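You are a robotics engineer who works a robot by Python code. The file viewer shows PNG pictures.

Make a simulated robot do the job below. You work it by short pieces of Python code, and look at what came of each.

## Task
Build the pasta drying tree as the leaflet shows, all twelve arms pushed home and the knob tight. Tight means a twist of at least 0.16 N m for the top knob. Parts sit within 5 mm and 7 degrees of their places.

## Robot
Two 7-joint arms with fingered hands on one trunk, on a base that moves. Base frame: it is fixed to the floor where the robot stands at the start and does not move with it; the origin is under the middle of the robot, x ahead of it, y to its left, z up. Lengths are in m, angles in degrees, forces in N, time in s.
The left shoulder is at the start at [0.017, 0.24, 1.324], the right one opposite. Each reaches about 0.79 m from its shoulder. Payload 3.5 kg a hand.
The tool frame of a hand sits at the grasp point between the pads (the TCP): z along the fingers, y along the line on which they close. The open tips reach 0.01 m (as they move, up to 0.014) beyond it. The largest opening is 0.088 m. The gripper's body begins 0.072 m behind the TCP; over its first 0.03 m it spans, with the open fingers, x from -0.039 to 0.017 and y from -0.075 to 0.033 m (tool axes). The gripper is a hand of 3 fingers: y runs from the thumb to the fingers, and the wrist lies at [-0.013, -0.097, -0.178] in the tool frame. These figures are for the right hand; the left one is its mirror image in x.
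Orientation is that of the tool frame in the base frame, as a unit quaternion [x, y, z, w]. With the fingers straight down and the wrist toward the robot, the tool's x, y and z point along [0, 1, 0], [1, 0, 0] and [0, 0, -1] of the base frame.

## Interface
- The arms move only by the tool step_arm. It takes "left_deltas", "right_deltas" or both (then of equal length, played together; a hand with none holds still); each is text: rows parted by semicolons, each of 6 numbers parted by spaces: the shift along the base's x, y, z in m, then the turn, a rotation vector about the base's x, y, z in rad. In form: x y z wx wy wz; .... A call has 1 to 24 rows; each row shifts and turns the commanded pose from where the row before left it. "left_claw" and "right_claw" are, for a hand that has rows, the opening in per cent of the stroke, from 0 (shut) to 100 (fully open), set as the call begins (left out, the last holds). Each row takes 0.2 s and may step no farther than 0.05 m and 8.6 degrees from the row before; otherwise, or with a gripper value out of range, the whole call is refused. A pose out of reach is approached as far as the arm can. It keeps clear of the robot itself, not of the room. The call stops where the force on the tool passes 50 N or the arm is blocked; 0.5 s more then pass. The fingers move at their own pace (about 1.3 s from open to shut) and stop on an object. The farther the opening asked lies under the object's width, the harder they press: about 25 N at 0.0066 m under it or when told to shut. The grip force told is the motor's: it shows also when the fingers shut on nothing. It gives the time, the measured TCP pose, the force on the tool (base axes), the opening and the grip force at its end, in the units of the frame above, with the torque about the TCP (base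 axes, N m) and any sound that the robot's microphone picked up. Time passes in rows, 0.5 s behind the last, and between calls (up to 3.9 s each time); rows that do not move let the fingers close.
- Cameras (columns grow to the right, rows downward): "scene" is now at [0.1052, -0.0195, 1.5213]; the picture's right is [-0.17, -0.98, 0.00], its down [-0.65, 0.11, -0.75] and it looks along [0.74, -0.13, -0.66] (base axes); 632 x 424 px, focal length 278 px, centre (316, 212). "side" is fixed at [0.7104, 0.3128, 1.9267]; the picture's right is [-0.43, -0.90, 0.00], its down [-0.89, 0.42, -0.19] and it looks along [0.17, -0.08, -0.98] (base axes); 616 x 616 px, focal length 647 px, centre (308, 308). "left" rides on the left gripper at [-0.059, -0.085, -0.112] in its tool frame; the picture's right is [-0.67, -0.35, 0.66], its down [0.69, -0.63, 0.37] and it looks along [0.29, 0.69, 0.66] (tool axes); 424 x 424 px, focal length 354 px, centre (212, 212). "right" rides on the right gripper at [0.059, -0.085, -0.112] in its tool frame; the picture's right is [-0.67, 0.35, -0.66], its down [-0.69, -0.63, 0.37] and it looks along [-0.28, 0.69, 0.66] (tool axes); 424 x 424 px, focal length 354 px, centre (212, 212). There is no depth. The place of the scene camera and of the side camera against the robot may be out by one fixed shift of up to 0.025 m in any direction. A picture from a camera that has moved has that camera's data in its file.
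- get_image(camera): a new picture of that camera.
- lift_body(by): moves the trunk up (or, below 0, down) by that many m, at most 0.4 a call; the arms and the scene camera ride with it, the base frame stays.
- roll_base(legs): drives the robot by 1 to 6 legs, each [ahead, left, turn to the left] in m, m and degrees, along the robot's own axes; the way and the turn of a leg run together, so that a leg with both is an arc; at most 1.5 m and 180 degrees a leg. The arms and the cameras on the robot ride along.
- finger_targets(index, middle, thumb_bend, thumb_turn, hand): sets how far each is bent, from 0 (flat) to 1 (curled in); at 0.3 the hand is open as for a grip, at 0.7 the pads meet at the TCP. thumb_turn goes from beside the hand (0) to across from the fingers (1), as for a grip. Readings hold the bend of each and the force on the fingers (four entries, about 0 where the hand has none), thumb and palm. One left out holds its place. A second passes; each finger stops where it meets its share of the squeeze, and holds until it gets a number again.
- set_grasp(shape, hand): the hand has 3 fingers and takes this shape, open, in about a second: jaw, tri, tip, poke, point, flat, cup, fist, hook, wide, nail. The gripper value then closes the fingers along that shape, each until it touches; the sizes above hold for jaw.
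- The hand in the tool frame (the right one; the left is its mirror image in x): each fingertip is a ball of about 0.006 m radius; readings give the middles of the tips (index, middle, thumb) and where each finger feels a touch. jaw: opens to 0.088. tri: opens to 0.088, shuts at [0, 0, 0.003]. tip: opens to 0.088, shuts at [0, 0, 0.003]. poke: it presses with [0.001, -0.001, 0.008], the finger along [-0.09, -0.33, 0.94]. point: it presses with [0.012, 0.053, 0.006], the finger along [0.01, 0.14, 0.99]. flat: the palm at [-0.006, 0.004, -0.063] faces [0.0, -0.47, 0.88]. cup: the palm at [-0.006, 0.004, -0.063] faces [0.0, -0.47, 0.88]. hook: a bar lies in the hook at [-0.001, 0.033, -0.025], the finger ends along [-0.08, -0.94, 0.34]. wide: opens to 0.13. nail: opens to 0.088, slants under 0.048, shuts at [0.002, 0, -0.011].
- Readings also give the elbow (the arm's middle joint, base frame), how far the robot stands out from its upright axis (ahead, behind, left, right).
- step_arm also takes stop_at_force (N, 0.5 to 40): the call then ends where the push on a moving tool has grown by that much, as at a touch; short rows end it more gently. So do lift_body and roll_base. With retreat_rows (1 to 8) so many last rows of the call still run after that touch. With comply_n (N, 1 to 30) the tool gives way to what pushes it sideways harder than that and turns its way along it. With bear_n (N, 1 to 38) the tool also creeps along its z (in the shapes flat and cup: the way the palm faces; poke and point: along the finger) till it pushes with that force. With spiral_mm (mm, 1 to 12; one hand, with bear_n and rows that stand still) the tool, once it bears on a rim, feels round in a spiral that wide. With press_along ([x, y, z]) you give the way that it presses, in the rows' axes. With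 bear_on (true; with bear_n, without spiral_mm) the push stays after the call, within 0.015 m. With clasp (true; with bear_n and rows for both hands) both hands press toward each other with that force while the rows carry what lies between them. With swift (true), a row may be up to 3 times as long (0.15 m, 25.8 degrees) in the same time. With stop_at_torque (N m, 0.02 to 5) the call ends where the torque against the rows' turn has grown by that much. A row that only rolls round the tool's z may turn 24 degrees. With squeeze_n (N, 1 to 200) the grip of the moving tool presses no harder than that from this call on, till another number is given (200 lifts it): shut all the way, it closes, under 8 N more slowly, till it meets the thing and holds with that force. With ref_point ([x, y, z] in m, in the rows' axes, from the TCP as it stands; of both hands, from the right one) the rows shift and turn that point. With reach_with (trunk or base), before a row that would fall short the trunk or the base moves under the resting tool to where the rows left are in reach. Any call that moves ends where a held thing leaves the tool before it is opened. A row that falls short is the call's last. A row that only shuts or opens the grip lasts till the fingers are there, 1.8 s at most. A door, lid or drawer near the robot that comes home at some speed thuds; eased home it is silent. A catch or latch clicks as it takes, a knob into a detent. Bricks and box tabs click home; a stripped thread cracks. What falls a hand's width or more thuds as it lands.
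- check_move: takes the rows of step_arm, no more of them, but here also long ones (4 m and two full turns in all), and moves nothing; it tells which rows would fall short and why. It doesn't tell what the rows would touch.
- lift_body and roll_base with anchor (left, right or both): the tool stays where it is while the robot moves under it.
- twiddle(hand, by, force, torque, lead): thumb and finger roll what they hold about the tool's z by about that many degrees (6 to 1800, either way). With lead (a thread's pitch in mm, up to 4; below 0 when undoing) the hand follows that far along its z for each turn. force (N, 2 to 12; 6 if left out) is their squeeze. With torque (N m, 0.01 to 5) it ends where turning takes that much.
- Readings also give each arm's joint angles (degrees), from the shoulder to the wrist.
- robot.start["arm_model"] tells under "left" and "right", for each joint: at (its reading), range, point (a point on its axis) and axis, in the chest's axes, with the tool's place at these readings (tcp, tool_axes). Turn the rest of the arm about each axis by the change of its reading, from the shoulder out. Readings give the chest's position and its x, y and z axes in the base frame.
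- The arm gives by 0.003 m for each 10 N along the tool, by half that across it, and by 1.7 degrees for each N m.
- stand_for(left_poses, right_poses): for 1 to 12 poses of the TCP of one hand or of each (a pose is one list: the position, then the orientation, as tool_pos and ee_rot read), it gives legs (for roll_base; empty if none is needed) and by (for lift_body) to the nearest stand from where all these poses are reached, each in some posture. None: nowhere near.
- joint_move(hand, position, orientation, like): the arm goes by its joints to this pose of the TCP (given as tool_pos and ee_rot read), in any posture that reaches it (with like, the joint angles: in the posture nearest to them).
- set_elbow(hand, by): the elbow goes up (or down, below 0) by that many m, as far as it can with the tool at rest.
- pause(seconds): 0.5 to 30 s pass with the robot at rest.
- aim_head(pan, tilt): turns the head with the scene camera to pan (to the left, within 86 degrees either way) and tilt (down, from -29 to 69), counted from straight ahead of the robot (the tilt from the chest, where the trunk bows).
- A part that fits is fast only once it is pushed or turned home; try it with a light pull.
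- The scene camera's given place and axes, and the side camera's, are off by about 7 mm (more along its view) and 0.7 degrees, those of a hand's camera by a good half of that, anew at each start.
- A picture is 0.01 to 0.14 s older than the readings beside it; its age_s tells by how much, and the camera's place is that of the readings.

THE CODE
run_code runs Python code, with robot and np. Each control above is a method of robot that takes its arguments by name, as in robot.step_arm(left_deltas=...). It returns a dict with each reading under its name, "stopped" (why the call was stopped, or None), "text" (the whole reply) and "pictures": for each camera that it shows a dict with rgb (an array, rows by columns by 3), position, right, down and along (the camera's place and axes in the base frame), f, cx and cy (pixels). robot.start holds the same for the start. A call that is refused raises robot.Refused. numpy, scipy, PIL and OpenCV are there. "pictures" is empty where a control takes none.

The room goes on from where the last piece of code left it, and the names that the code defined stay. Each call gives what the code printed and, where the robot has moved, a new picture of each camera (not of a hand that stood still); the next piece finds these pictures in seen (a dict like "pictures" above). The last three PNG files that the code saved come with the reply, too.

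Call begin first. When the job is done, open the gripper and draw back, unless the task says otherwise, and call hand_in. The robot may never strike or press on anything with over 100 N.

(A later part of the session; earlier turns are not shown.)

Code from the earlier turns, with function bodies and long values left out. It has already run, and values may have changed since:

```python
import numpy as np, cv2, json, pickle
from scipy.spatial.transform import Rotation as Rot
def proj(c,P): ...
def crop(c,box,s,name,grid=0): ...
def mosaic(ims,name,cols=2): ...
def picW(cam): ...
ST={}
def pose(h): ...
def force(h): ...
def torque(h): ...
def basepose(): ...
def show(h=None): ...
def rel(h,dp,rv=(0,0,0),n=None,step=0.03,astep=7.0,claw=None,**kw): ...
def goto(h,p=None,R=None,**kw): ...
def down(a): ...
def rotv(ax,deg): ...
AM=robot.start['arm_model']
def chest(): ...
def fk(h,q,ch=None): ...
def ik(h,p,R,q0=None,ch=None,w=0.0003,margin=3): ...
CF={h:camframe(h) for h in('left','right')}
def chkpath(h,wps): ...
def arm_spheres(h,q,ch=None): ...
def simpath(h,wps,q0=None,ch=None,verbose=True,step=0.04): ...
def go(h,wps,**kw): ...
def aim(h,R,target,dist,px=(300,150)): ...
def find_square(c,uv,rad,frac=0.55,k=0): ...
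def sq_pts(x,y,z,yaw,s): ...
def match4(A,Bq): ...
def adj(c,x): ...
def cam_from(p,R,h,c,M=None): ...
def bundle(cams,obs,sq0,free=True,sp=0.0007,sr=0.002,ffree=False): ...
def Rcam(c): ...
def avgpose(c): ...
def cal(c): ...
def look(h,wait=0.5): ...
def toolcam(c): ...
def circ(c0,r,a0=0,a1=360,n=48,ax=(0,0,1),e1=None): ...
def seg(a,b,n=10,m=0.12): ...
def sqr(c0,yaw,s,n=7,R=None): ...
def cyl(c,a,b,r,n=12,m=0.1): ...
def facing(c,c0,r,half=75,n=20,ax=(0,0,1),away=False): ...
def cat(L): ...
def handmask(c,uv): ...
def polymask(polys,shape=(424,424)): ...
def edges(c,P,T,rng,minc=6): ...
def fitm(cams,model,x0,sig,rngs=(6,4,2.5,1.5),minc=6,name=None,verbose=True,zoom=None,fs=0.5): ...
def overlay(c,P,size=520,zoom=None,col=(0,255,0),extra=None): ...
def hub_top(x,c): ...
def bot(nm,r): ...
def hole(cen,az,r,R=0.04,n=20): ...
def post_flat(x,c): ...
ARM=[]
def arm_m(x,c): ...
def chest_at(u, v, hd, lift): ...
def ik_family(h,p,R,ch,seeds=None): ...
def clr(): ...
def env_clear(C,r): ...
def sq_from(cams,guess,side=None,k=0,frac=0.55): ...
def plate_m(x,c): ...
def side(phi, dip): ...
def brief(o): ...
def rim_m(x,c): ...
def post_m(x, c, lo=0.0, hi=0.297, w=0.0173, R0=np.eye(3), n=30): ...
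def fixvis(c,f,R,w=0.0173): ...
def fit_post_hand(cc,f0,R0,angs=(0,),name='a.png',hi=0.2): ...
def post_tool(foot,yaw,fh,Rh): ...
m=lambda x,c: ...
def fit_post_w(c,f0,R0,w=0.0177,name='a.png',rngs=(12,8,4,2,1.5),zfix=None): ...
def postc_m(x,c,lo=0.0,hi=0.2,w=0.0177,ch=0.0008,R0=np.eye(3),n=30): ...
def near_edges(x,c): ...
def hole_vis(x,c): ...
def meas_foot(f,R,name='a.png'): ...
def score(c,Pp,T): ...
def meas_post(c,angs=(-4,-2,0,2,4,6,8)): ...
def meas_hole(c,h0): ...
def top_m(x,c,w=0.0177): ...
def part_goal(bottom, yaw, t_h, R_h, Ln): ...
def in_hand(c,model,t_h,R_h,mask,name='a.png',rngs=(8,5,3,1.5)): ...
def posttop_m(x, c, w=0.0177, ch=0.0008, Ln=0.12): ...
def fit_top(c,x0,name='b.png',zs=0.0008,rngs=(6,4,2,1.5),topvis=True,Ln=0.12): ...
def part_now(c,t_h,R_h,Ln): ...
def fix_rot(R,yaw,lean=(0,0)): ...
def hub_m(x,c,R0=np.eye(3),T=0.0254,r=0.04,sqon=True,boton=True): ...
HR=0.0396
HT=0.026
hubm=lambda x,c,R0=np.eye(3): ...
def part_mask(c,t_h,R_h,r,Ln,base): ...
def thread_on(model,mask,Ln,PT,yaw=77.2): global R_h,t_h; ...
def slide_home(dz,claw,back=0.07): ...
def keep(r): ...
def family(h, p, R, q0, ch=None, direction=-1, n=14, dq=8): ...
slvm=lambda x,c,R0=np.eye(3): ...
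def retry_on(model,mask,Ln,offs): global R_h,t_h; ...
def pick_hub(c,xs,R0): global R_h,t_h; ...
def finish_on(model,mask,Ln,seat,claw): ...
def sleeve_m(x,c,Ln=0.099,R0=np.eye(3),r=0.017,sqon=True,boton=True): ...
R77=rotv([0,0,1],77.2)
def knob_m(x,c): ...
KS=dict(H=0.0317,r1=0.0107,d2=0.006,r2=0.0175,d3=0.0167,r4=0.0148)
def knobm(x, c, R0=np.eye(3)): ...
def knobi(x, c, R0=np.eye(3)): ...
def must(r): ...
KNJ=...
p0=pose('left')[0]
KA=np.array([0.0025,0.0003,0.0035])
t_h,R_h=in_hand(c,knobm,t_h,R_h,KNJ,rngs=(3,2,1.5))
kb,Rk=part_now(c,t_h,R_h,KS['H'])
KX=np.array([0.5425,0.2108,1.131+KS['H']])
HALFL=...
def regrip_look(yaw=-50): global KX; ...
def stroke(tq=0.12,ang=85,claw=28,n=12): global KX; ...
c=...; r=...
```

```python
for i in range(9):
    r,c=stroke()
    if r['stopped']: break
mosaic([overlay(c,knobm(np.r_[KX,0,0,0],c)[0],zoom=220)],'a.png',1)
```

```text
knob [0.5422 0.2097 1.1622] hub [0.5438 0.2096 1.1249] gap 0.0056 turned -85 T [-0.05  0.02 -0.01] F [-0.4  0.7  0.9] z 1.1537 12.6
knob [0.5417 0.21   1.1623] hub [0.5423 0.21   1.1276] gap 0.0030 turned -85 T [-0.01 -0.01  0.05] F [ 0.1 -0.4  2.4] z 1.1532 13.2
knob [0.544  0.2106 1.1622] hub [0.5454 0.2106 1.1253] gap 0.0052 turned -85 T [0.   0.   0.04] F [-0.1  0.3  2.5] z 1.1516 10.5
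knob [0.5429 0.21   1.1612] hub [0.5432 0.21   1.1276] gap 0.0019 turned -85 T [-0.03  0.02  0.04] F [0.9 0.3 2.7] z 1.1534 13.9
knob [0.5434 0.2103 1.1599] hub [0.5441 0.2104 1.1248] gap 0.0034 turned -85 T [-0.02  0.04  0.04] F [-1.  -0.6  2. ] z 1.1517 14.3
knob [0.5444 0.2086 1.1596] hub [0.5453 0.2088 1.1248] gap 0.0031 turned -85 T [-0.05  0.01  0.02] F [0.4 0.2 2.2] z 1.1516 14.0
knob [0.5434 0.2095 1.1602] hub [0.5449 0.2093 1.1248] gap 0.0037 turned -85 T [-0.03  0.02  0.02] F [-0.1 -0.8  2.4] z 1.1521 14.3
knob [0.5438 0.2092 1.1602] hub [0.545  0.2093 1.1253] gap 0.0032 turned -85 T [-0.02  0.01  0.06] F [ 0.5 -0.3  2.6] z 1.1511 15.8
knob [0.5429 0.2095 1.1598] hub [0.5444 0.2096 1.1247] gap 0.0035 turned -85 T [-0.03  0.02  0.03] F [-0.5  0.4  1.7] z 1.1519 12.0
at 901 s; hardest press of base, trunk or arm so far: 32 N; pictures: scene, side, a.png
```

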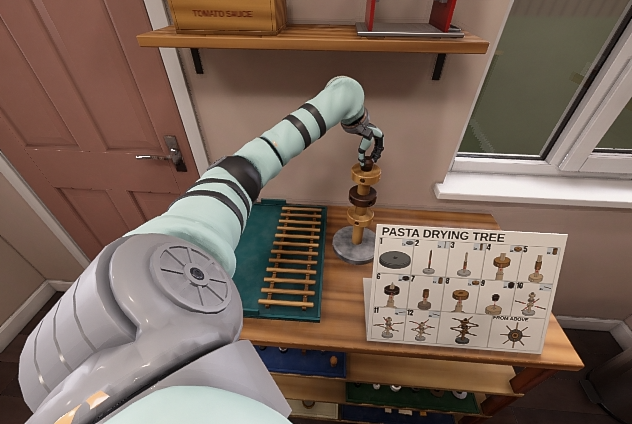

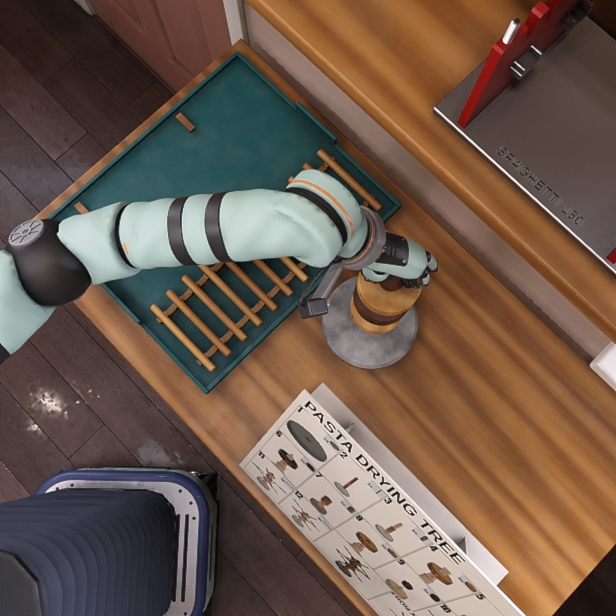

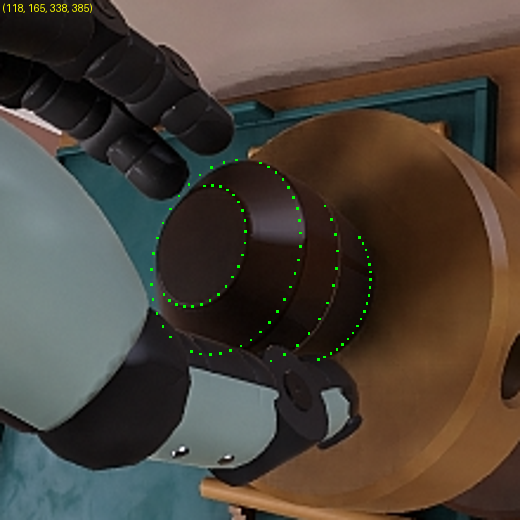

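```python
for i in range(16):
    r,c=stroke(tq=0.11)
    if r['stopped'] or torque('left')[2]>0.11: break
mosaic([overlay(c,knobm(np.r_[KX,0,0,0],c)[0],zoom=220)],'a.png',1)
```

```text
knob [0.5422 0.209  1.1605] hub [0.5442 0.2088 1.1248] gap 0.0040 turned -85 T [0.03 0.01 0.02] F [-0.4 -0.3  2.8] z 1.1524 15.4
knob [0.5421 0.2094 1.1605] hub [0.5442 0.2093 1.1252] gap 0.0036 turned -85 T [0.   0.06 0.05] F [-0.6  0.4  3.4] z 1.1528 13.2
STOPPED: stopped in row 9 (left hand): the torque grew by the amount asked; the commanded pose is now the measured one
knob [0.5424 0.209  1.1602] hub [0.545  0.2088 1.1242] gap 0.0042 turned -58 T [0.01 0.01 0.11] F [-0.3 -0.1  1.3] z 1.1511 15.0
at 930 s; hardest press of base, trunk or arm so far: 32 N; pictures: scene, left, side, a.png
```

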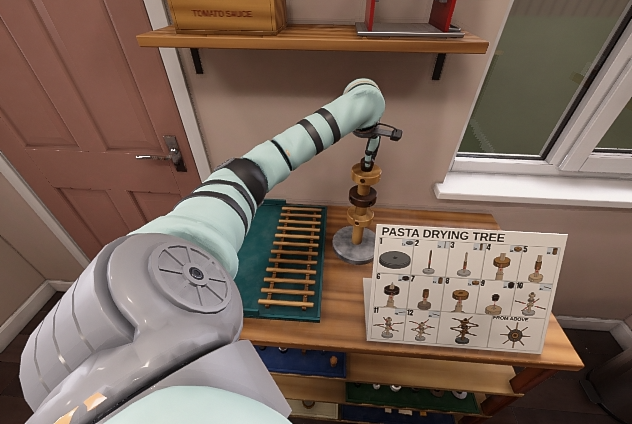

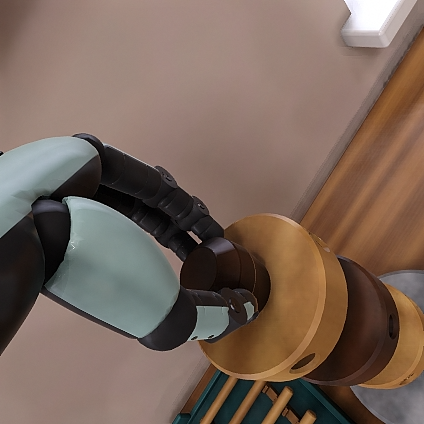

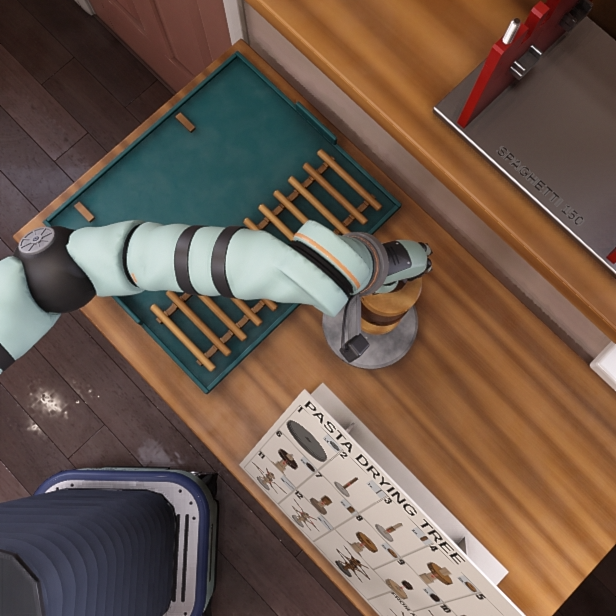

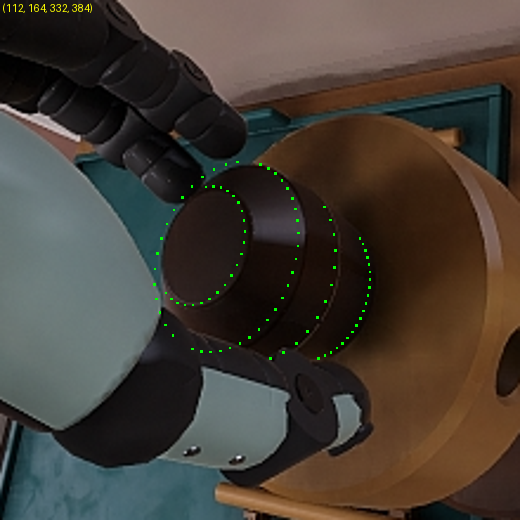

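```python
def tmean(h,n=6):
    T=[];F=[]
    for i in range(n):
        keep(robot.pause(seconds=0.5)); T.append(torque(h)); F.append(force(h))
    return np.mean(T,0),np.mean(F,0)
def hub_az(c,cen,az0,z,name=None):
    # azimuth of a side hole of a hub
    def mod(x,c): return hole(np.r_[cen[:2],z+x[1]],x[0],0.0062)
    return fitm([c],mod,[az0,0],[6,.002],rngs=(8,5,3,1.5),name=name,verbose=False)
must(rel('left',[0,0,0],n=3,claw=22)); print(ST['left_finger forces'])
print(tmean('left',4))
c0=look('left',0); s0=picW('side')
for i in range(6):
    r=rel('left',[0,0,0],np.radians([0,0,-3]),n=3,ref_point=pose('left')[1]@KA)
    T,F=tmean('left',3); y=pose('left')[1][:,1]; print('yaw %.1f'%np.degrees(np.arctan2(y[1],y[0])),T.round(3),F.round(1),ST['left_finger forces'])
    if T[2]>0.2 or r['stopped']: break
c=look('left',0); mosaic([c0,c],'a.png',2)
```

```text
[12.4, 11.1, 0.1, 0.0, 22.6, 0.1]
(array([-0.0214, -0.0086,  0.175 ]), array([-0.7181,  0.4527,  1.075 ]))
yaw -110.3 [-0.028 -0.012  0.223] [-0.2  0.4 -0.1] [11.6, 11.9, 0.0, 0.1, 23.4, 0.0]
at 935 s; hardest press of base, trunk or arm so far: 32 N; pictures: scene, side, a.png
```

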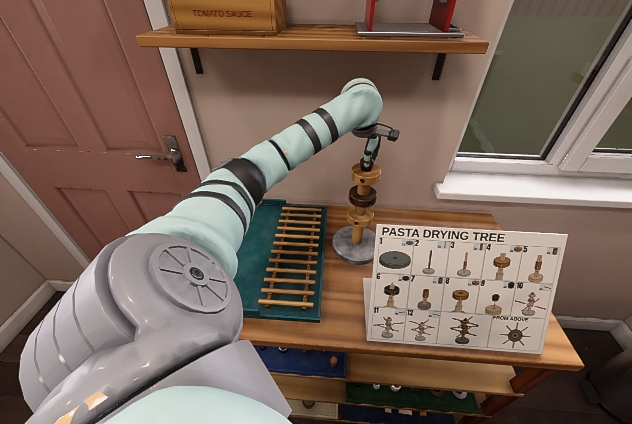

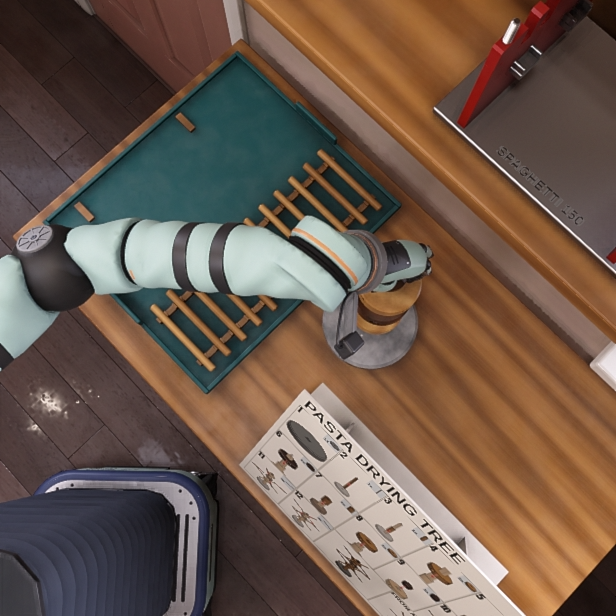

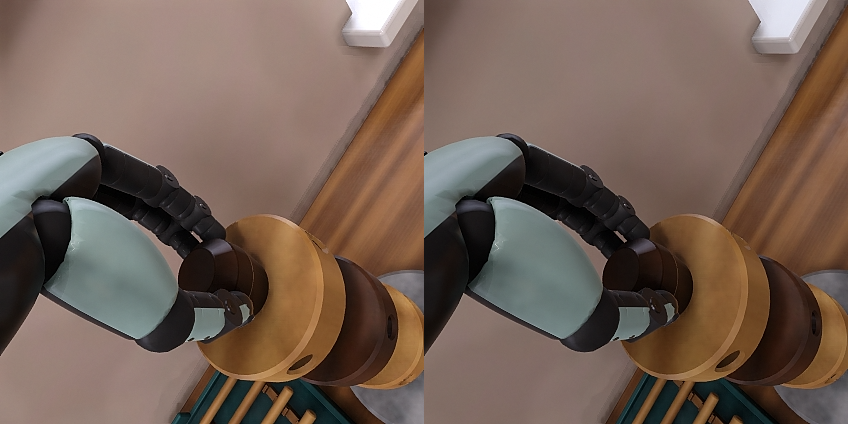

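```python
r=rel('left',[0,0,0],np.radians([0,0,-2]),n=3,ref_point=pose('left')[1]@KA); print(torque('left'))
T,F=tmean('left',6); y=pose('left')[1][:,1]; print('yaw %.1f'%np.degrees(np.arctan2(y[1],y[0])),T.round(3),F.round(1),ST['left_finger forces'])
must(rel('left',[0,0,0],n=3,claw=32)); must(rel('left',[0,0,0],n=4,claw=70))
print('zero',tmean('left',6))
must(rel('left',[0,0,0.03],n=3,stop_at_force=3))
c=look('left'); crop(c,(170,190,400,420),4,'a.png')
```

```text
[-0.0317 -0.0315  0.21  ]
yaw -112.3 [-0.039 -0.011  0.222] [0.3 0.1 0.1] [12.0, 11.7, 0.0, 0.0, 23.7, 0.1]
zero (array([-0.0006, -0.0121, -0.0017]), array([ 0.0838, -0.1689, -0.1333]))
at 947 s; hardest press of base, trunk or arm so far: 32 N; pictures: scene, left, side, a.png
```

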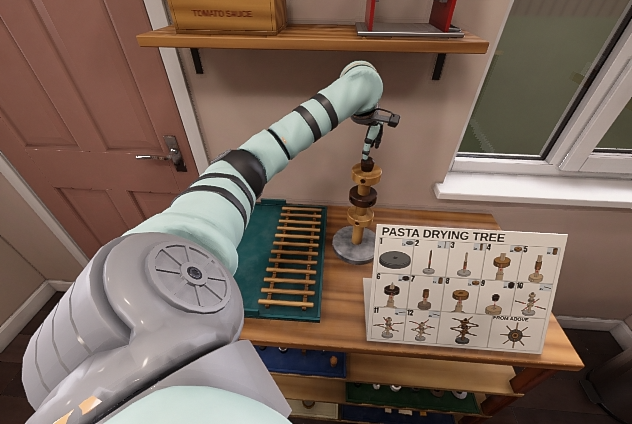

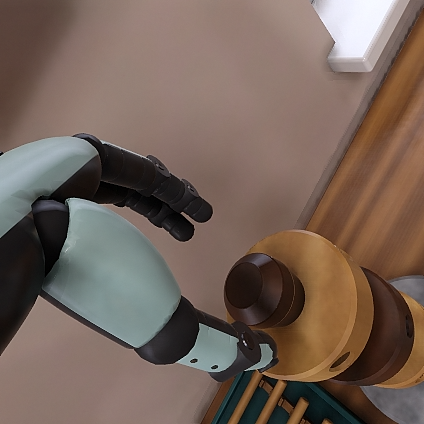

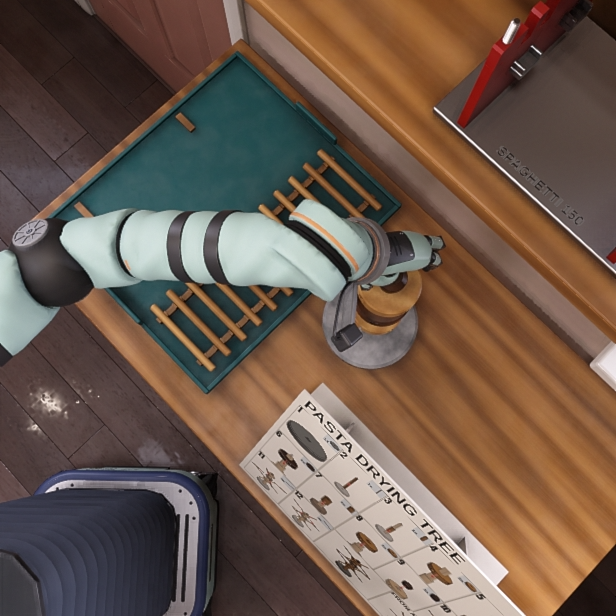

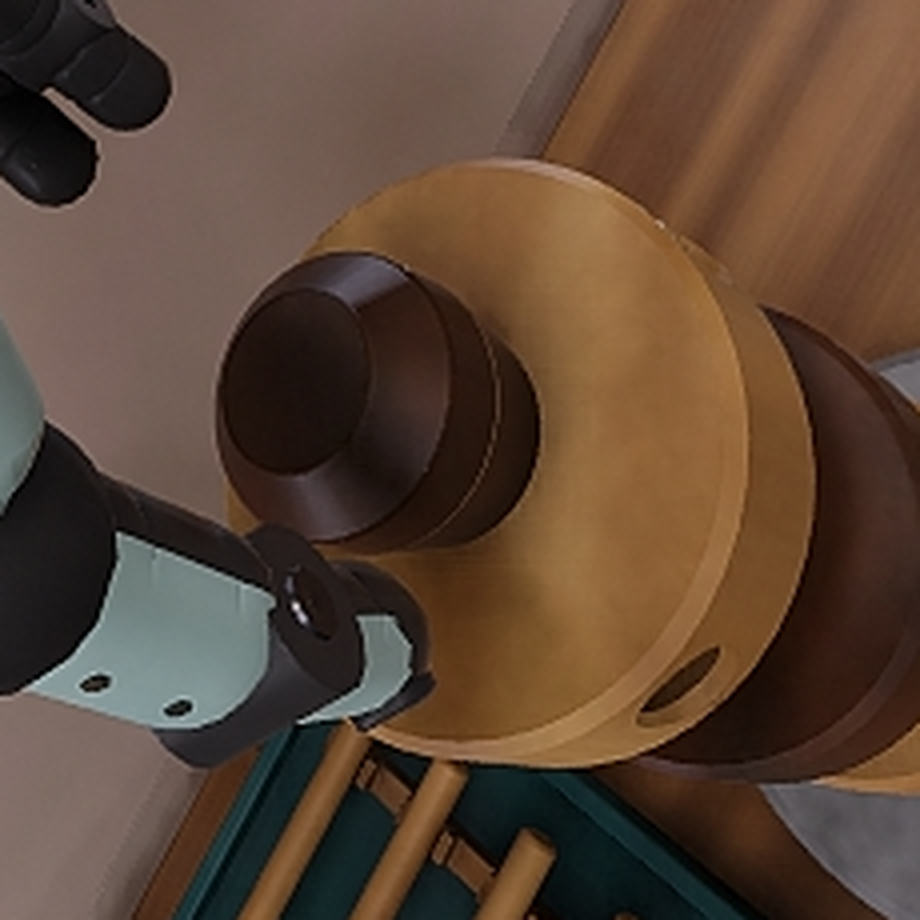

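```python
c['mask']=HALFL
az=hub_az(c,[0.5435,0.21],77.2,1.112,name='a.png'); print('top hub hole az',az)
TG=np.array([0.5435,0.21,1.125])
for phi,dip in [(20,0),(35,0),(50,0),(35,10),(50,10),(60,-10)]:
    Rr=side(phi,dip); p=aim('left',Rr,TG,0.2,px=(330,180)); q,e,ea=ik('left',p,Rr); print(phi,dip,p,(p+Rr@CF['left'][0]),q.round(0),'%.3f %.1f'%(e,ea),env_clear(*arm_spheres('left',q)))
```

```text
top hub hole az [78.0799  0.0037]
20 0 [0.5788 0.2584 1.0659] [0.6529 0.3774 1.1248] [  5.  12.  32.  87.  83. -23.  28.] 0.000 0.1 {'counter': 0.172, 'wall': 0.233, 'shelf': 0.306, 'leaf': 0.073, 'tray': 0.138, 'post': -0.002}
35 0 [0.5651 0.2658 1.0659] [0.6059 0.4    1.1248] [ 11.  -5.  40.  93.  46. -15.  42.] 0.000 0.1 {'counter': 0.172, 'wall': 0.249, 'shelf': 0.315, 'leaf': 0.056, 'tray': 0.138, 'post': -0.007}
50 0 [0.5499 0.2695 1.0659] [0.5546 0.4097 1.1248] [  7.   3.  17.  92. -63. -33. 169.] 0.000 0.4 {'counter': 0.173, 'wall': 0.262, 'shelf': 0.318, 'leaf': 0.019, 'tray': 0.145, 'post': -0.015}
35 10 [0.5728 0.2713 1.0754] [0.6039 0.3986 1.1526] [ 13.  -7.  43. 102.  26. -32.  62.] 0.000 0.1 {'counter': 0.198, 'wall': 0.254, 'shelf': 0.298, 'leaf': 0.054, 'tray': 0.174, 'post': 0.001}
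50 10 [0.556  0.2768 1.0754] [0.553  0.4079 1.1526] [  4.  24.  -2. 100. -29. -62. 169.] 0.000 0.1 {'counter': 0.201, 'wall': 0.269, 'shelf': 0.304, 'leaf': 0.023, 'tray': 0.178, 'post': -0.008}
60 -10 [0.5339 0.2602 1.0582] [0.5185 0.4064 1.097 ] [ 21. -14.  41.  87. -89. -19. 169.] 0.004 11.3 {'counter': 0.173, 'wall': 0.258, 'shelf': 0.32, 'leaf': -0.006, 'tray': 0.157, 'post': -0.016}
at 947 s; hardest press of base, trunk or arm so far: 32 N; pictures: a.png
```

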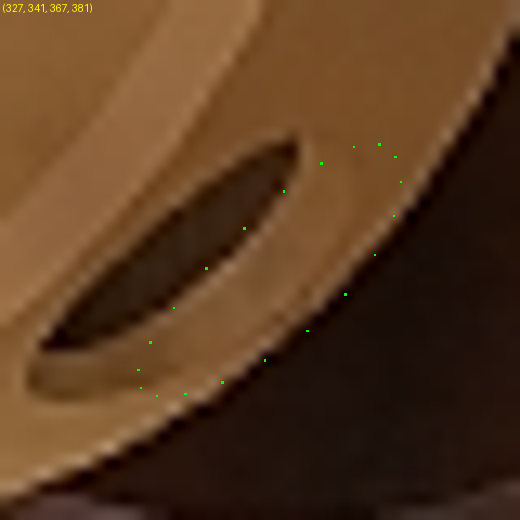

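```python
Rr=side(15,12); p=aim('left',Rr,TG,0.25,px=(340,170)); print(p,p+Rr@CF['left'][0])
wps=[(np.array([0.60,0.25,1.20]),side(0,80)),(np.array([0.65,0.30,1.17]),side(10,45)),(p,Rr)]
simpath('left',wps)
must(go('left',wps)); show('left')
c=look('left'); SV1=c
u,v=proj(c,TG); crop(c,(int(u)-75,int(v)-80,int(u)+75,int(v)+70),6,'a.png')
```

```text
[0.6252 0.2976 1.077 ] [0.6953 0.406  1.1575]
   [0.6  0.25 1.2 ] [  30.   71.   -7.   94.   80. -103.   93.] err 0.000 0.0 {'counter': 0.36, 'wall': 0.199, 'shelf': 0.079, 'leaf': 0.15, 'tray': 0.334, 'post': 0.046} elbow [0.86 0.5  1.27]
   [0.65 0.3  1.17] [ -6.  52.  28. 115.  68. -78.  95.] err 0.000 0.0 {'counter': 0.281, 'wall': 0.236, 'shelf': 0.116, 'leaf': 0.144, 'tray': 0.265, 'post': 0.052} elbow [0.94 0.61 1.16]
   [0.625 0.298 1.077] [-11.  28.  22. 102.  62. -25.  65.] err 0.000 0.0 {'counter': 0.212, 'wall': 0.271, 'shelf': 0.237, 'leaf': 0.09, 'tray': 0.185, 'post': 0.04} elbow [0.89 0.7  1.07]
left p [0.6269 0.298  1.0758] y [ 0.264 -0.965 -0.001] z [-0.943 -0.258 -0.21 ] F [ 0.5 -0.3 -0.1] T [ 0.01 -0.01 -0.04] open 0.0606 grip 0.0 q [-11.8, 30.9, 19.7, 101.6, 56.9, -22.1, 70.3]
at 951 s; hardest press of base, trunk or arm so far: 32 N; pictures: scene, left, side, a.png
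```

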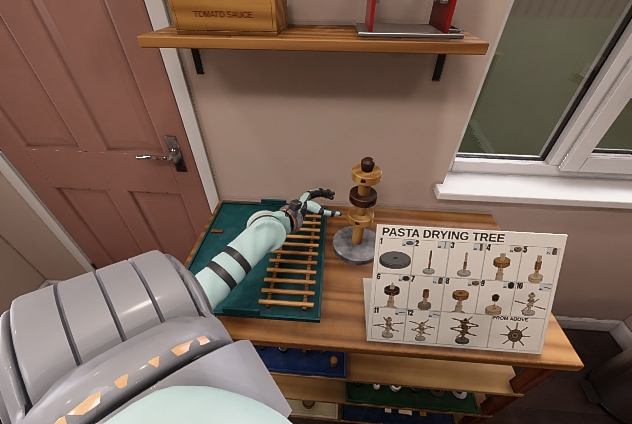

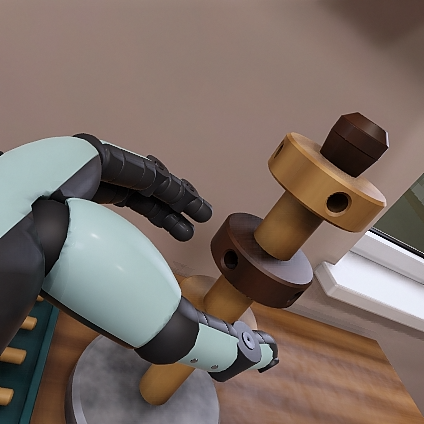

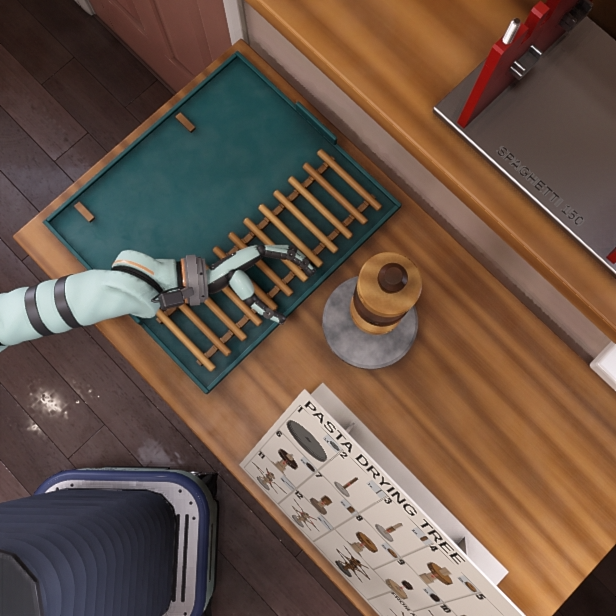

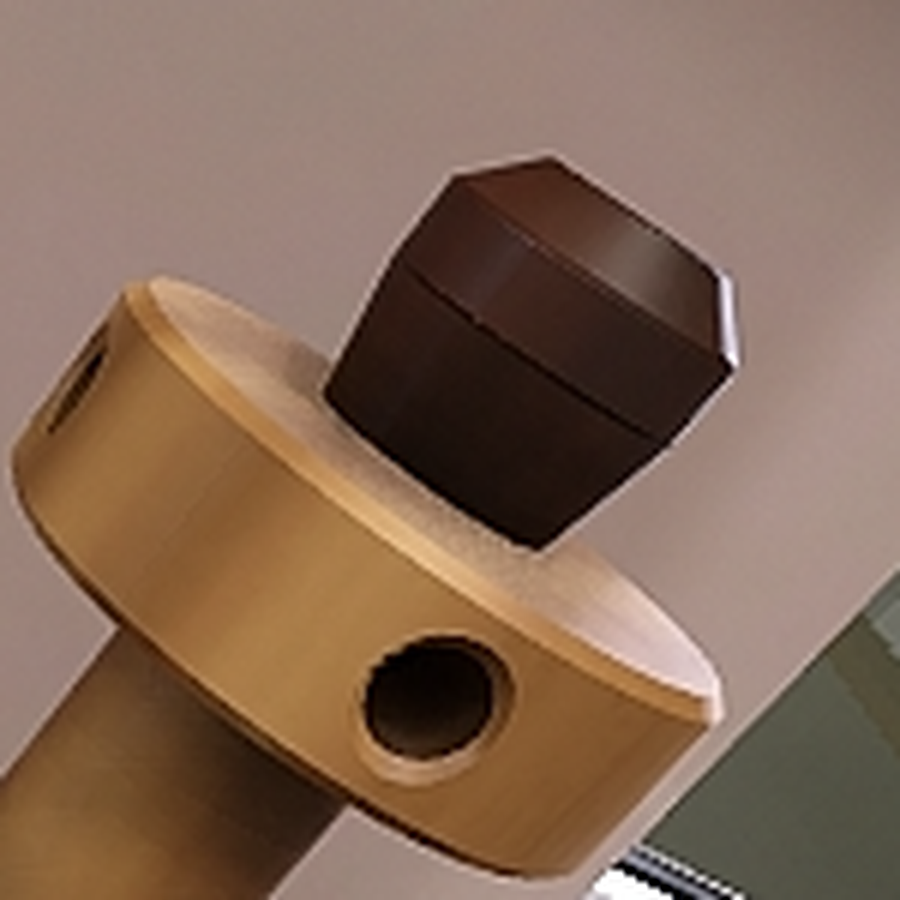

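```python
def top_all(x,c):
    R=Rot.from_rotvec([x[3],x[4],0]).as_matrix(); z=R[:,2]; t=np.asarray(x[:3]); k=t+z*x[5]
    L=[facing(c,t,HR-0.0018,80,24,z,away=True),facing(c,t,HR-0.0018,75,24,z),facing(c,t-z*(HT-0.0018),HR,70,24,z),cyl(c,t-z*0.003,t-z*0.023,HR,8),
       facing(c,k,KS['r4'],75,16,z),facing(c,k+z*(KS['H']-KS['d3']),KS['r2'],75,16,z),facing(c,k+z*(KS['H']-KS['d2']),KS['r2'],75,16,z),cyl(c,k+z*0.016,k+z*0.025,KS['r2'],6)]
    P,T=cat(L); 
    m=np.ones(len(P),bool); m[7:17]=False
    return P[m],T[m]
c=SV1; c['mask']=HALFL
x=fitm([c],top_all,[0.5435,0.21,1.125,0,0,0.0],[.004,.004,.003,.02,.02,.003],rngs=(6,4,2,1.5),name='a.png')
def holem(x,c):  # x: az, z ; inner bore edge below the chamfer
    return hole(np.r_[CEN[:2],x[1]],x[0],x[2],R=HR-0.0015)
CEN=x[:3]
y=fitm([c],holem,[77,1.112,0.0062],[8,.002,.0005],rngs=(6,4,2,1.5),name='b.png')
```

```text
fit [0.5454 0.2085 1.1241 0.004  0.0006 0.0009] sd [0.0005 0.0005 0.0001 0.0025 0.0021 0.0001] n 138 med|r| 0.35 inl 0.84
fit [75.2317  1.1121  0.0068] sd [0.2814 0.0001 0.0001] n 20 med|r| 0.26 inl 0.80
at 951 s; hardest press of base, trunk or arm so far: 32 N; pictures: a.png, b.png
```

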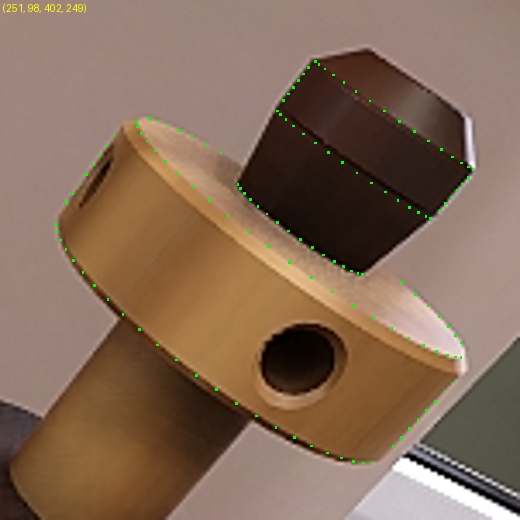

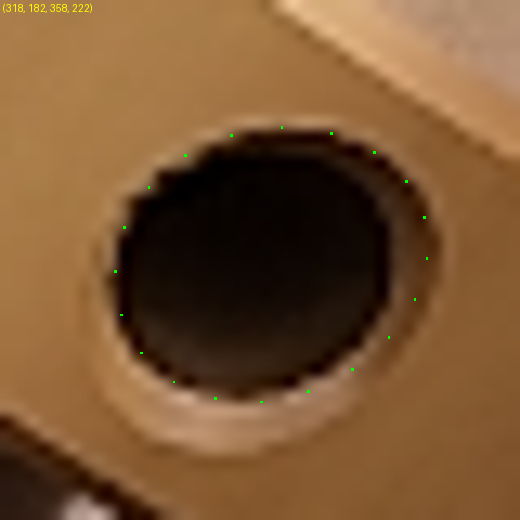

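```python
c=SV1; cp=c['position']; d=np.r_[(TG-cp)[:2]*0.16,1.1253-cp[2]]
simpath('left',[(pose('left')[0]+d+[0.025,-0.012,0],None)])
Rr=side(15,-2); p=aim('left',Rr,TG,0.22,px=(340,190)); p[2]+=1.1253-(p+Rr@CF['left'][0])[2]; print(p,p+Rr@CF['left'][0])
simpath('left',[(p,Rr)])
must(go('left',[(p,Rr)],stop_at_force=3)); c=look('left'); print(c['position'])
u,v=proj(c,TG); crop(c,(int(u)-50,int(v)-50,int(u)+50,int(v)+50),9,'a.png')
```

```text
[0.628 0.254 1.045] [-7. 45.  5. 86. 61. -4. 69.] err 0.000 0.1 {'counter': 0.188, 'wall': 0.228, 'shelf': 0.295, 'leaf': 0.117, 'tray': 0.154, 'post': 0.043} elbow [0.92 0.63 1.12]
[0.5995 0.2651 1.0703] [0.6857 0.3778 1.1253]
   [0.599 0.265 1.07 ] [-5. 43.  1. 85. 50. 12. 79.] err 0.000 0.1 {'counter': 0.17, 'wall': 0.238, 'shelf': 0.306, 'leaf': 0.084, 'tray': 0.136, 'post': 0.015} elbow [0.91 0.63 1.11]
[0.683  0.3806 1.1242]
at 954 s; hardest press of base, trunk or arm so far: 32 N; pictures: scene, left, side, a.png
```

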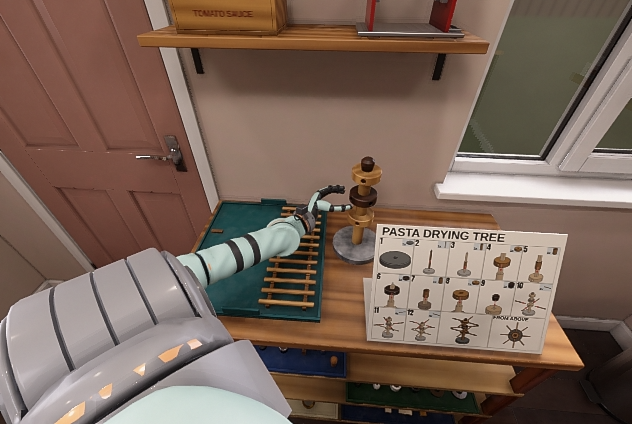

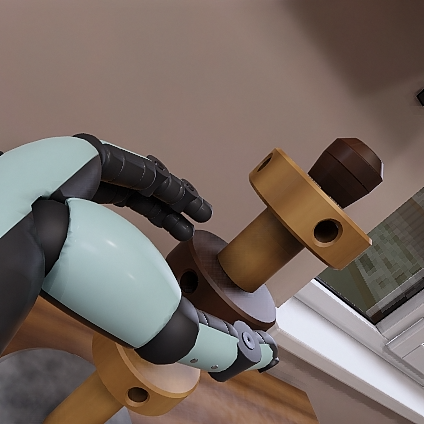

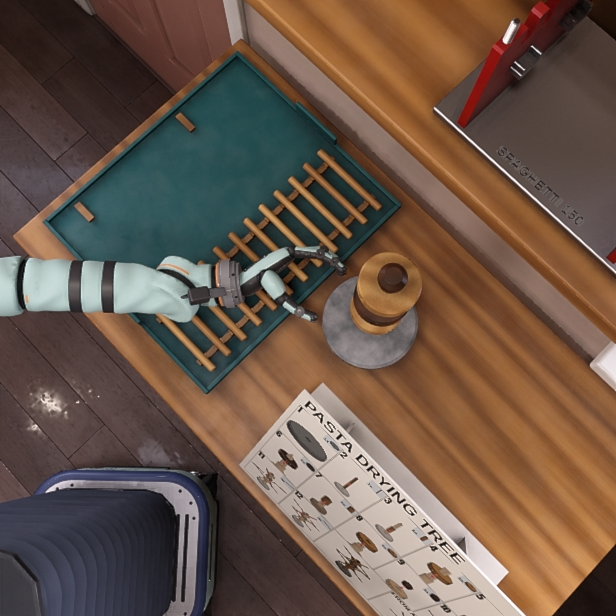

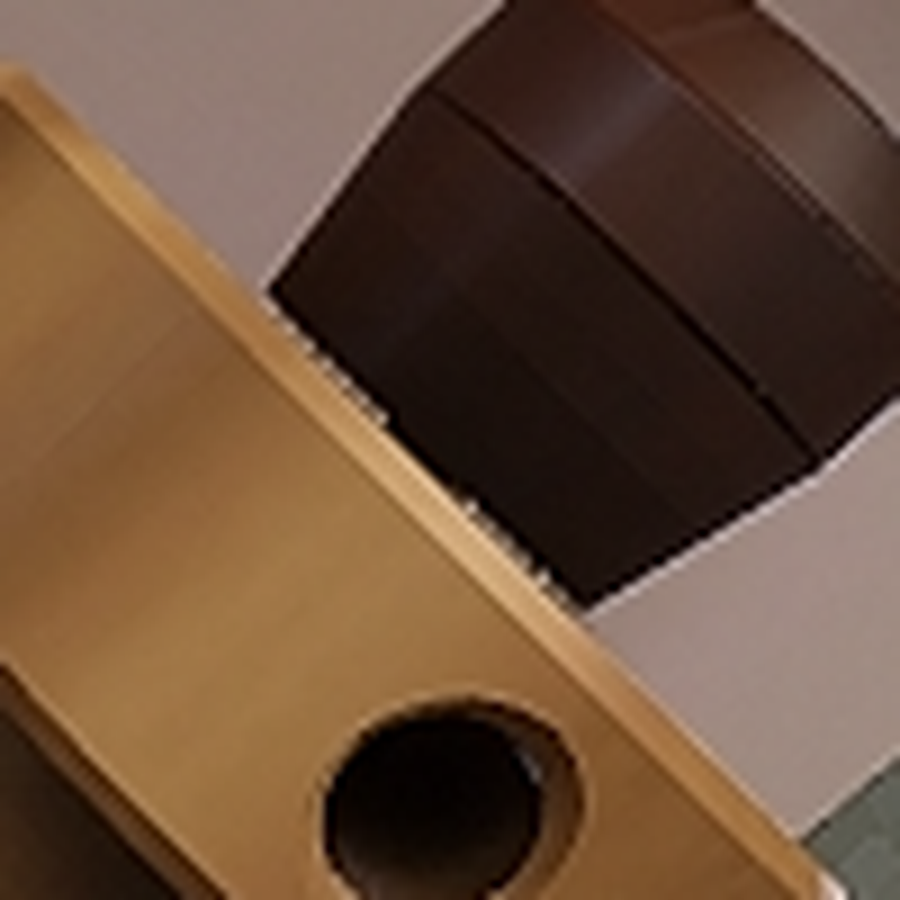

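```python
must(rel('left',[0.08,0.06,0.02]))
print(np.array(ARM).round(4))
AX=np.array([0.545,0.209])
def mn(o,keys=('shelf','leaf','wall')): return min(o[k] for k in keys)
def lim(h,q):
    rg=np.array(AM[h]['range']); return min((q-rg[:,0]).min(),(rg[:,1]-q).min())
for (u,v,hd,l) in [(0.58,0.825,-90,-0.12),(0.58,0.825,-90,-0.2),(0.64,0.825,-90,-0.2),(0.54,0.825,-90,-0.2)]:
    ch=chest_at(u,v,hd,l); print('==',u,v,hd,l)
    for p in ([0.75,0.452,0.846],[0.75,0.25,0.846],[0.75,0.06,0.846],[0.70,0.21,0.961],[0.64,0.21,0.961],[0.64,0.21,1.112]):
        q,e,ea=ik('left',np.array(p),side(0,55),[40,30,10,80,70,-80,50],ch); print('  L',p,q.round(0),'%.3f %.1f'%(e,ea),mn(env_clear(*arm_spheres('left',q,ch))),fk('left',q,ch)[2][3].round(2))
    for yaw in (0,-45,-90):
        q,e,ea=ik('right',np.r_[AX,1.148],down(yaw),[60,40,-20,70,70,-110,60],ch); print('  R',yaw,q.round(0),'%.3f %.1f'%(e,ea),env_clear(*arm_spheres('right',q,ch)),fk('right',q,ch)[2][3].round(2))
```

```text
[[0.667  0.4512 0.817  0.4528 0.8442 0.0059]
 [0.667  0.4157 0.817  0.4171 0.8444 0.0058]
 [0.667  0.3798 0.817  0.3813 0.8447 0.0058]
 [0.667  0.3443 0.817  0.3456 0.8448 0.0057]
 [0.667  0.3088 0.817  0.3102 0.8454 0.0055]
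 [0.667  0.2729 0.817  0.2744 0.8456 0.0055]
 [0.667  0.2373 0.817  0.2389 0.846  0.0054]
 [0.667  0.2019 0.817  0.2033 0.8461 0.0054]
 [0.667  0.1666 0.817  0.1679 0.8468 0.0052]
 [0.667  0.1315 0.817  0.1328 0.8473 0.0051]
 [0.667  0.0957 0.817  0.0978 0.8478 0.0048]
 [0.667  0.0587 0.817  0.0603 0.8461 0.0053]]
== 0.58 0.825 -90 -0.12
  L [0.75, 0.452, 0.846] [ -5.  22.  -5. 128.  61. -78.  51.] 0.000 0.0 0.219 [0.93 0.81 0.9 ]
  L [0.75, 0.25, 0.846] [ 29.  19.  -2.  85.  64. -74.  40.] 0.000 0.0 0.218 [0.9  0.63 0.93]
  L [0.75, 0.06, 0.846] [ 70.  16. -18.  11.  80. -30.  -0.] 0.021 13.7 0.052 [0.82 0.48 1.08]
  L [0.7, 0.21, 0.961] [ 45.  18.  -4.  85.  65. -88.  57.] 0.000 0.0 0.178 [0.88 0.56 0.98]
  L [0.64, 0.21, 0.961] [ 47.  12.  -8.  84.  58. -86.  61.] 0.000 0.0 0.128 [0.84 0.55 0.98]
  L [0.64, 0.21, 1.112] [  64.   19.   -7.   86.   73. -106.   80.] 0.000 0.0 0.131 [0.85 0.5  1.06]
  R 0 [ 101.   13.   -0.   20.   98. -124.  -23.] 0.000 0.3 {'counter': 0.316, 'wall': 0.172, 'shelf': 0.014, 'leaf': 0.129, 'tray': 0.286, 'post': 0.002} [0.39 0.47 1.24]
  R -45 [  84.   20.  -18.   65.   89. -113.   33.] 0.000 0.0 {'counter': 0.278, 'wall': 0.189, 'shelf': 0.049, 'leaf': 0.063, 'tray': 0.289, 'post': 0.002} [0.34 0.46 1.16]
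  R -90 [  85.   17.  -26.   71.   75. -128.   87.] 0.000 0.0 {'counter': 0.281, 'wall': 0.177, 'shelf': 0.08, 'leaf': 0.064, 'tray': 0.297, 'post': 0.002} [0.36 0.46 1.16]
== 0.58 0.825 -90 -0.2
  L [0.75, 0.452, 0.846] [  4.  37.   0. 141.  77. -87.  71.] 0.004 4.4 0.223 [1.   0.76 0.85]
  L [0.75, 0.25, 0.846] [ 35.  26.  -1. 103.  71. -90.  59.] 0.000 0.0 0.218 [0.93 0.59 0.85]
  L [0.75, 0.06, 0.846] [ 79.  21.   5.  20.  67. -62.  14.] 0.000 0.2 0.028 [0.84 0.44 1.02]
  L [0.7, 0.21, 0.961] [  55.   27.   -5.   98.   77. -102.   76.] 0.000 0.0 0.178 [0.91 0.51 0.92]
  L [0.64, 0.21, 0.961] [  58.   18.   -8.   96.   69. -104.   79.] 0.000 0.0 0.128 [0.86 0.5  0.91]
  L [0.64, 0.21, 1.112] [  80.   30.  -12.   90.   89. -114.   96.] 0.000 0.0 0.131 [0.88 0.44 1.03]
  R 0 [ 112.   17.    2.   27.  110. -140.   -3.] 0.000 0.1 {'counter': 0.266, 'wall': 0.171, 'shelf': 0.014, 'leaf': 0.067, 'tray': 0.286, 'post': 0.002} [0.39 0.44 1.19]
  R -45 [  99.   25.  -17.   65.  101. -126.   45.] 0.000 0.0 {'counter': 0.236, 'wall': 0.189, 'shelf': 0.05, 'leaf': 0.015, 'tray': 0.289, 'post': 0.002} [0.34 0.43 1.12]
  R -90 [ 104.   26.  -32.   71.   96. -138.   99.] 0.000 0.0 {'counter': 0.248, 'wall': 0.177, 'shelf': 0.08, 'leaf': 0.03, 'tray': 0.297, 'post': 0.002} [0.35 0.43 1.15]
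== 0.64 0.825 -90 -0.2
  L [0.75, 0.452, 0.846] [  10.    6.   -1.  141.   72. -116.   70.] 0.007 6.1 0.223 [0.91 0.74 0.79]
  L [0.75, 0.25, 0.846] [ 38.  19.  -6. 103.  63. -91.  65.] 0.000 0.0 0.218 [0.95 0.58 0.84]
  L [0.75, 0.06, 0.846] [ 80.  16.   1.  23.  63. -59.  21.] 0.000 0.1 0.028 [0.88 0.44 1.01]
  L [0.7, 0.21, 0.961] [  58.   18.   -8.   96.   69. -104.   79.] 0.000 0.0 0.178 [0.92 0.5  0.91]
  L [0.64, 0.21, 0.961] [  61.   10.   -9.   93.   60. -104.   81.] 0.000 0.0 0.128 [0.87 0.49 0.92]
  L [0.64, 0.21, 1.112] [  83.   19.  -11.   87.   81. -117.   97.] 0.000 0.0 0.131 [0.88 0.44 1.03]
  R 0 [ 107.   24.   -2.   35.  125. -150.    5.] 0.000 0.1 {'counter': 0.259, 'wall': 0.171, 'shelf': 0.014, 'leaf': 0.049, 'tray': 0.286, 'post': 0.002} [0.41 0.43 1.17]
  R -45 [  96.   32.  -17.   69.  108. -128.   43.] 0.000 0.0 {'counter': 0.233, 'wall': 0.189, 'shelf': 0.05, 'leaf': 0.015, 'tray': 0.289, 'post': 0.002} [0.35 0.43 1.12]
  R -90 [ 101.   36.  -34.   78.  102. -136.   96.] 0.000 0.0 {'counter': 0.248, 'wall': 0.177, 'shelf': 0.08, 'leaf': 0.033, 'tray': 0.297, 'post': 0.002} [0.35 0.44 1.15]
== 0.54 0.825 -90 -0.2
  L [0.75, 0.452, 0.846] [ -2.  48.   4. 141.  76. -74.  68.] 0.001 1.2 0.22 [1.01 0.78 0.89]
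  L [0.75, 0.25, 0.846] [ 34.  30.   2. 101.  77. -89.  55.] 0.000 0.0 0.218 [0.91 0.6  0.86]
  L [0.75, 0.06, 0.846] [ 81.  24.   8.  14.  69. -62.   6.] 0.001 0.9 0.03 [0.82 0.44 1.04]
  L [0.7, 0.21, 0.961] [  53.   32.   -3.   97.   82. -101.   73.] 0.000 0.0 0.178 [0.9  0.52 0.92]
  L [0.64, 0.21, 0.961] [  56.   24.   -6.   98.   74. -103.   77.] 0.000 0.0 0.128 [0.85 0.5  0.92]
  L [0.64, 0.21, 1.112] [  78.   36.  -11.   91.   94. -113.   93.] 0.000 0.0 0.131 [0.87 0.45 1.04]
  R 0 [ 119.   13.    2.   15.  100. -128.  -14.] 0.001 0.7 {'counter': 0.278, 'wall': 0.174, 'shelf': 0.015, 'leaf': 0.098, 'tray': 0.286, 'post': 0.002} [0.38 0.45 1.21]
  R -45 [ 102.   19.  -18.   61.   96. -123.   44.] 0.000 0.0 {'counter': 0.24, 'wall': 0.189, 'shelf': 0.05, 'leaf': 0.019, 'tray': 0.289, 'post': 0.002} [0.33 0.43 1.13]
  R -90 [ 105.   18.  -28.   65.   89. -139.   98.] 0.000 0.0 {'counter': 0.248, 'wall': 0.177, 'shelf': 0.08, 'leaf': 0.031, 'tray': 0.297, 'post': 0.002} [0.35 0.43 1.14]
at 955 s; hardest press of base, trunk or arm so far: 32 N; pictures: scene, left, side
```

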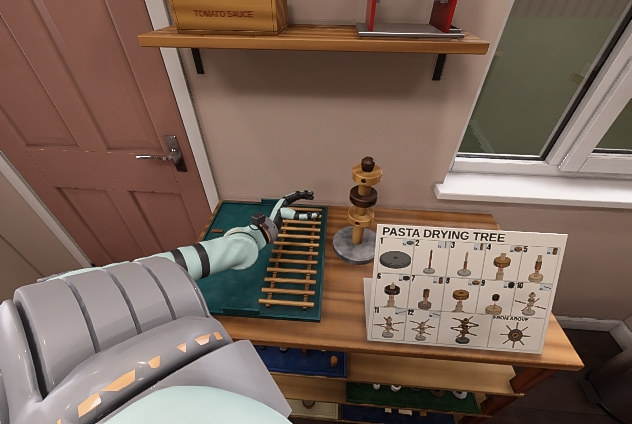

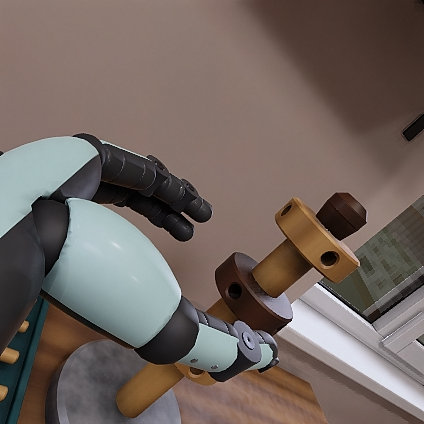

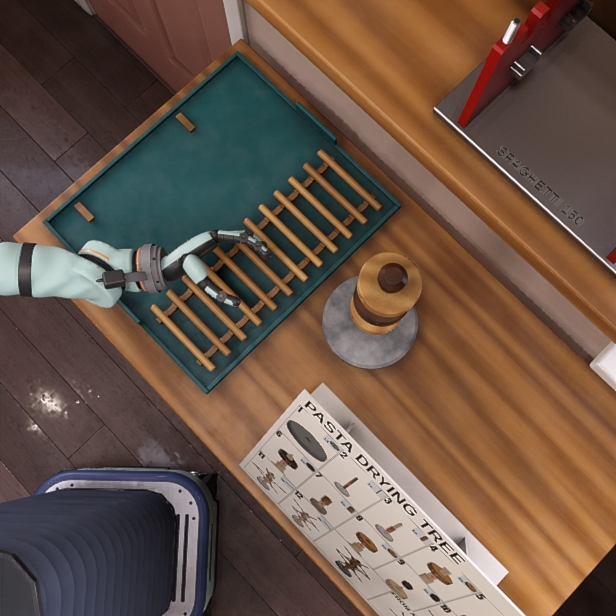

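```python
show()
b=basepose(); cz,CR=chest(); print(cz)
def moved_chest(u,v,hd):
    Rz=rotv([0,0,1],hd-b[2]); return np.r_[u,v,0]+Rz@(cz-np.r_[b[:2],0]), Rz@CR
for (u,v,hd) in [(b[0],b[1],-120),(b[0],b[1],-105),(b[0],b[1],-90),(0.59,0.89,-90),(0.58,0.825,-90)]:
    ch=moved_chest(u,v,hd)
    for h in('left','right'):
        q=ST[h+'_joint angles']; print(hd,v,h,fk(h,q,ch)[0].round(2),env_clear(*arm_spheres(h,q,ch)),fk(h,q,ch)[2][3].round(2))
```

```text
left p [0.6799 0.3266 1.0906] y [ 0.264 -0.965  0.008] z [-0.964 -0.264  0.032] F [-0.5 -0.2 -0.1] T [ 0.03 -0.02 -0.03] open 0.0606 grip 0.1 q [-26.4, 53.3, 3.4, 100.8, 66.3, 22.0, 66.9]
right p [0.0883 0.7262 1.2708] y [-0.299 -0.305  0.904] z [-0.644 -0.635 -0.427] F [-0.  -0.3  0.2] T [-0.02  0.01 -0.03] open 0.0877 grip 0.1 q [16.9, -4.9, 1.9, 126.0, 6.5, -46.2, 10.7]
base [   0.5992    0.962  -135.2   ] trunk [-0.408, 0.046] t 954.8
[0.6215 0.978  1.3337]
-120 0.9620135037418459 left [0.84 0.37 1.09] {'counter': 0.191, 'wall': 0.351, 'shelf': 0.321, 'leaf': 0.296, 'tray': 0.164, 'post': 0.278} [1.06 0.79 1.17]
-120 0.9620135037418459 right [0.17 0.6  1.27] {'counter': 0.405, 'wall': 0.607, 'shelf': 0.423, 'leaf': 0.283, 'tray': 0.523, 'post': 0.477} [0.36 0.96 1.05]
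-105 0.9620135037418459 left [0.99 0.45 1.09] {'counter': 0.21, 'wall': 0.444, 'shelf': 0.371, 'leaf': 0.44, 'tray': 0.19, 'post': 0.433} [1.09 0.92 1.17]
-105 0.9620135037418459 right [0.28 0.5  1.27] {'counter': 0.358, 'wall': 0.507, 'shelf': 0.3, 'leaf': 0.206, 'tray': 0.461, 'post': 0.353} [0.37 0.89 1.05]
-90 0.9620135037418459 left [1.11 0.57 1.09] {'counter': 0.249, 'wall': 0.573, 'shelf': 0.469, 'leaf': 0.572, 'tray': 0.239, 'post': 0.585} [1.08 1.04 1.17]
-90 0.9620135037418459 right [0.41 0.43 1.27] {'counter': 0.312, 'wall': 0.438, 'shelf': 0.231, 'leaf': 0.164, 'tray': 0.404, 'post': 0.238} [0.39 0.84 1.05]
-90 0.89 left [1.1  0.5  1.09] {'counter': 0.224, 'wall': 0.501, 'shelf': 0.415, 'leaf': 0.545, 'tray': 0.214, 'post': 0.538} [1.07 0.97 1.17]
-90 0.89 right [0.4  0.36 1.27] {'counter': 0.259, 'wall': 0.366, 'shelf': 0.164, 'leaf': 0.14, 'tray': 0.368, 'post': 0.185} [0.39 0.77 1.05]
-90 0.825 left [1.09 0.44 1.09] {'counter': 0.206, 'wall': 0.436, 'shelf': 0.371, 'leaf': 0.524, 'tray': 0.19, 'post': 0.499} [1.06 0.91 1.17]
-90 0.825 right [0.39 0.3  1.27] {'counter': 0.219, 'wall': 0.301, 'shelf': 0.109, 'leaf': 0.146, 'tray': 0.335, 'post': 0.153} [0.38 0.7  1.05]
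at 955 s; hardest press of base, trunk or arm so far: 32 N; pictures: none, as the robot has not moved
```

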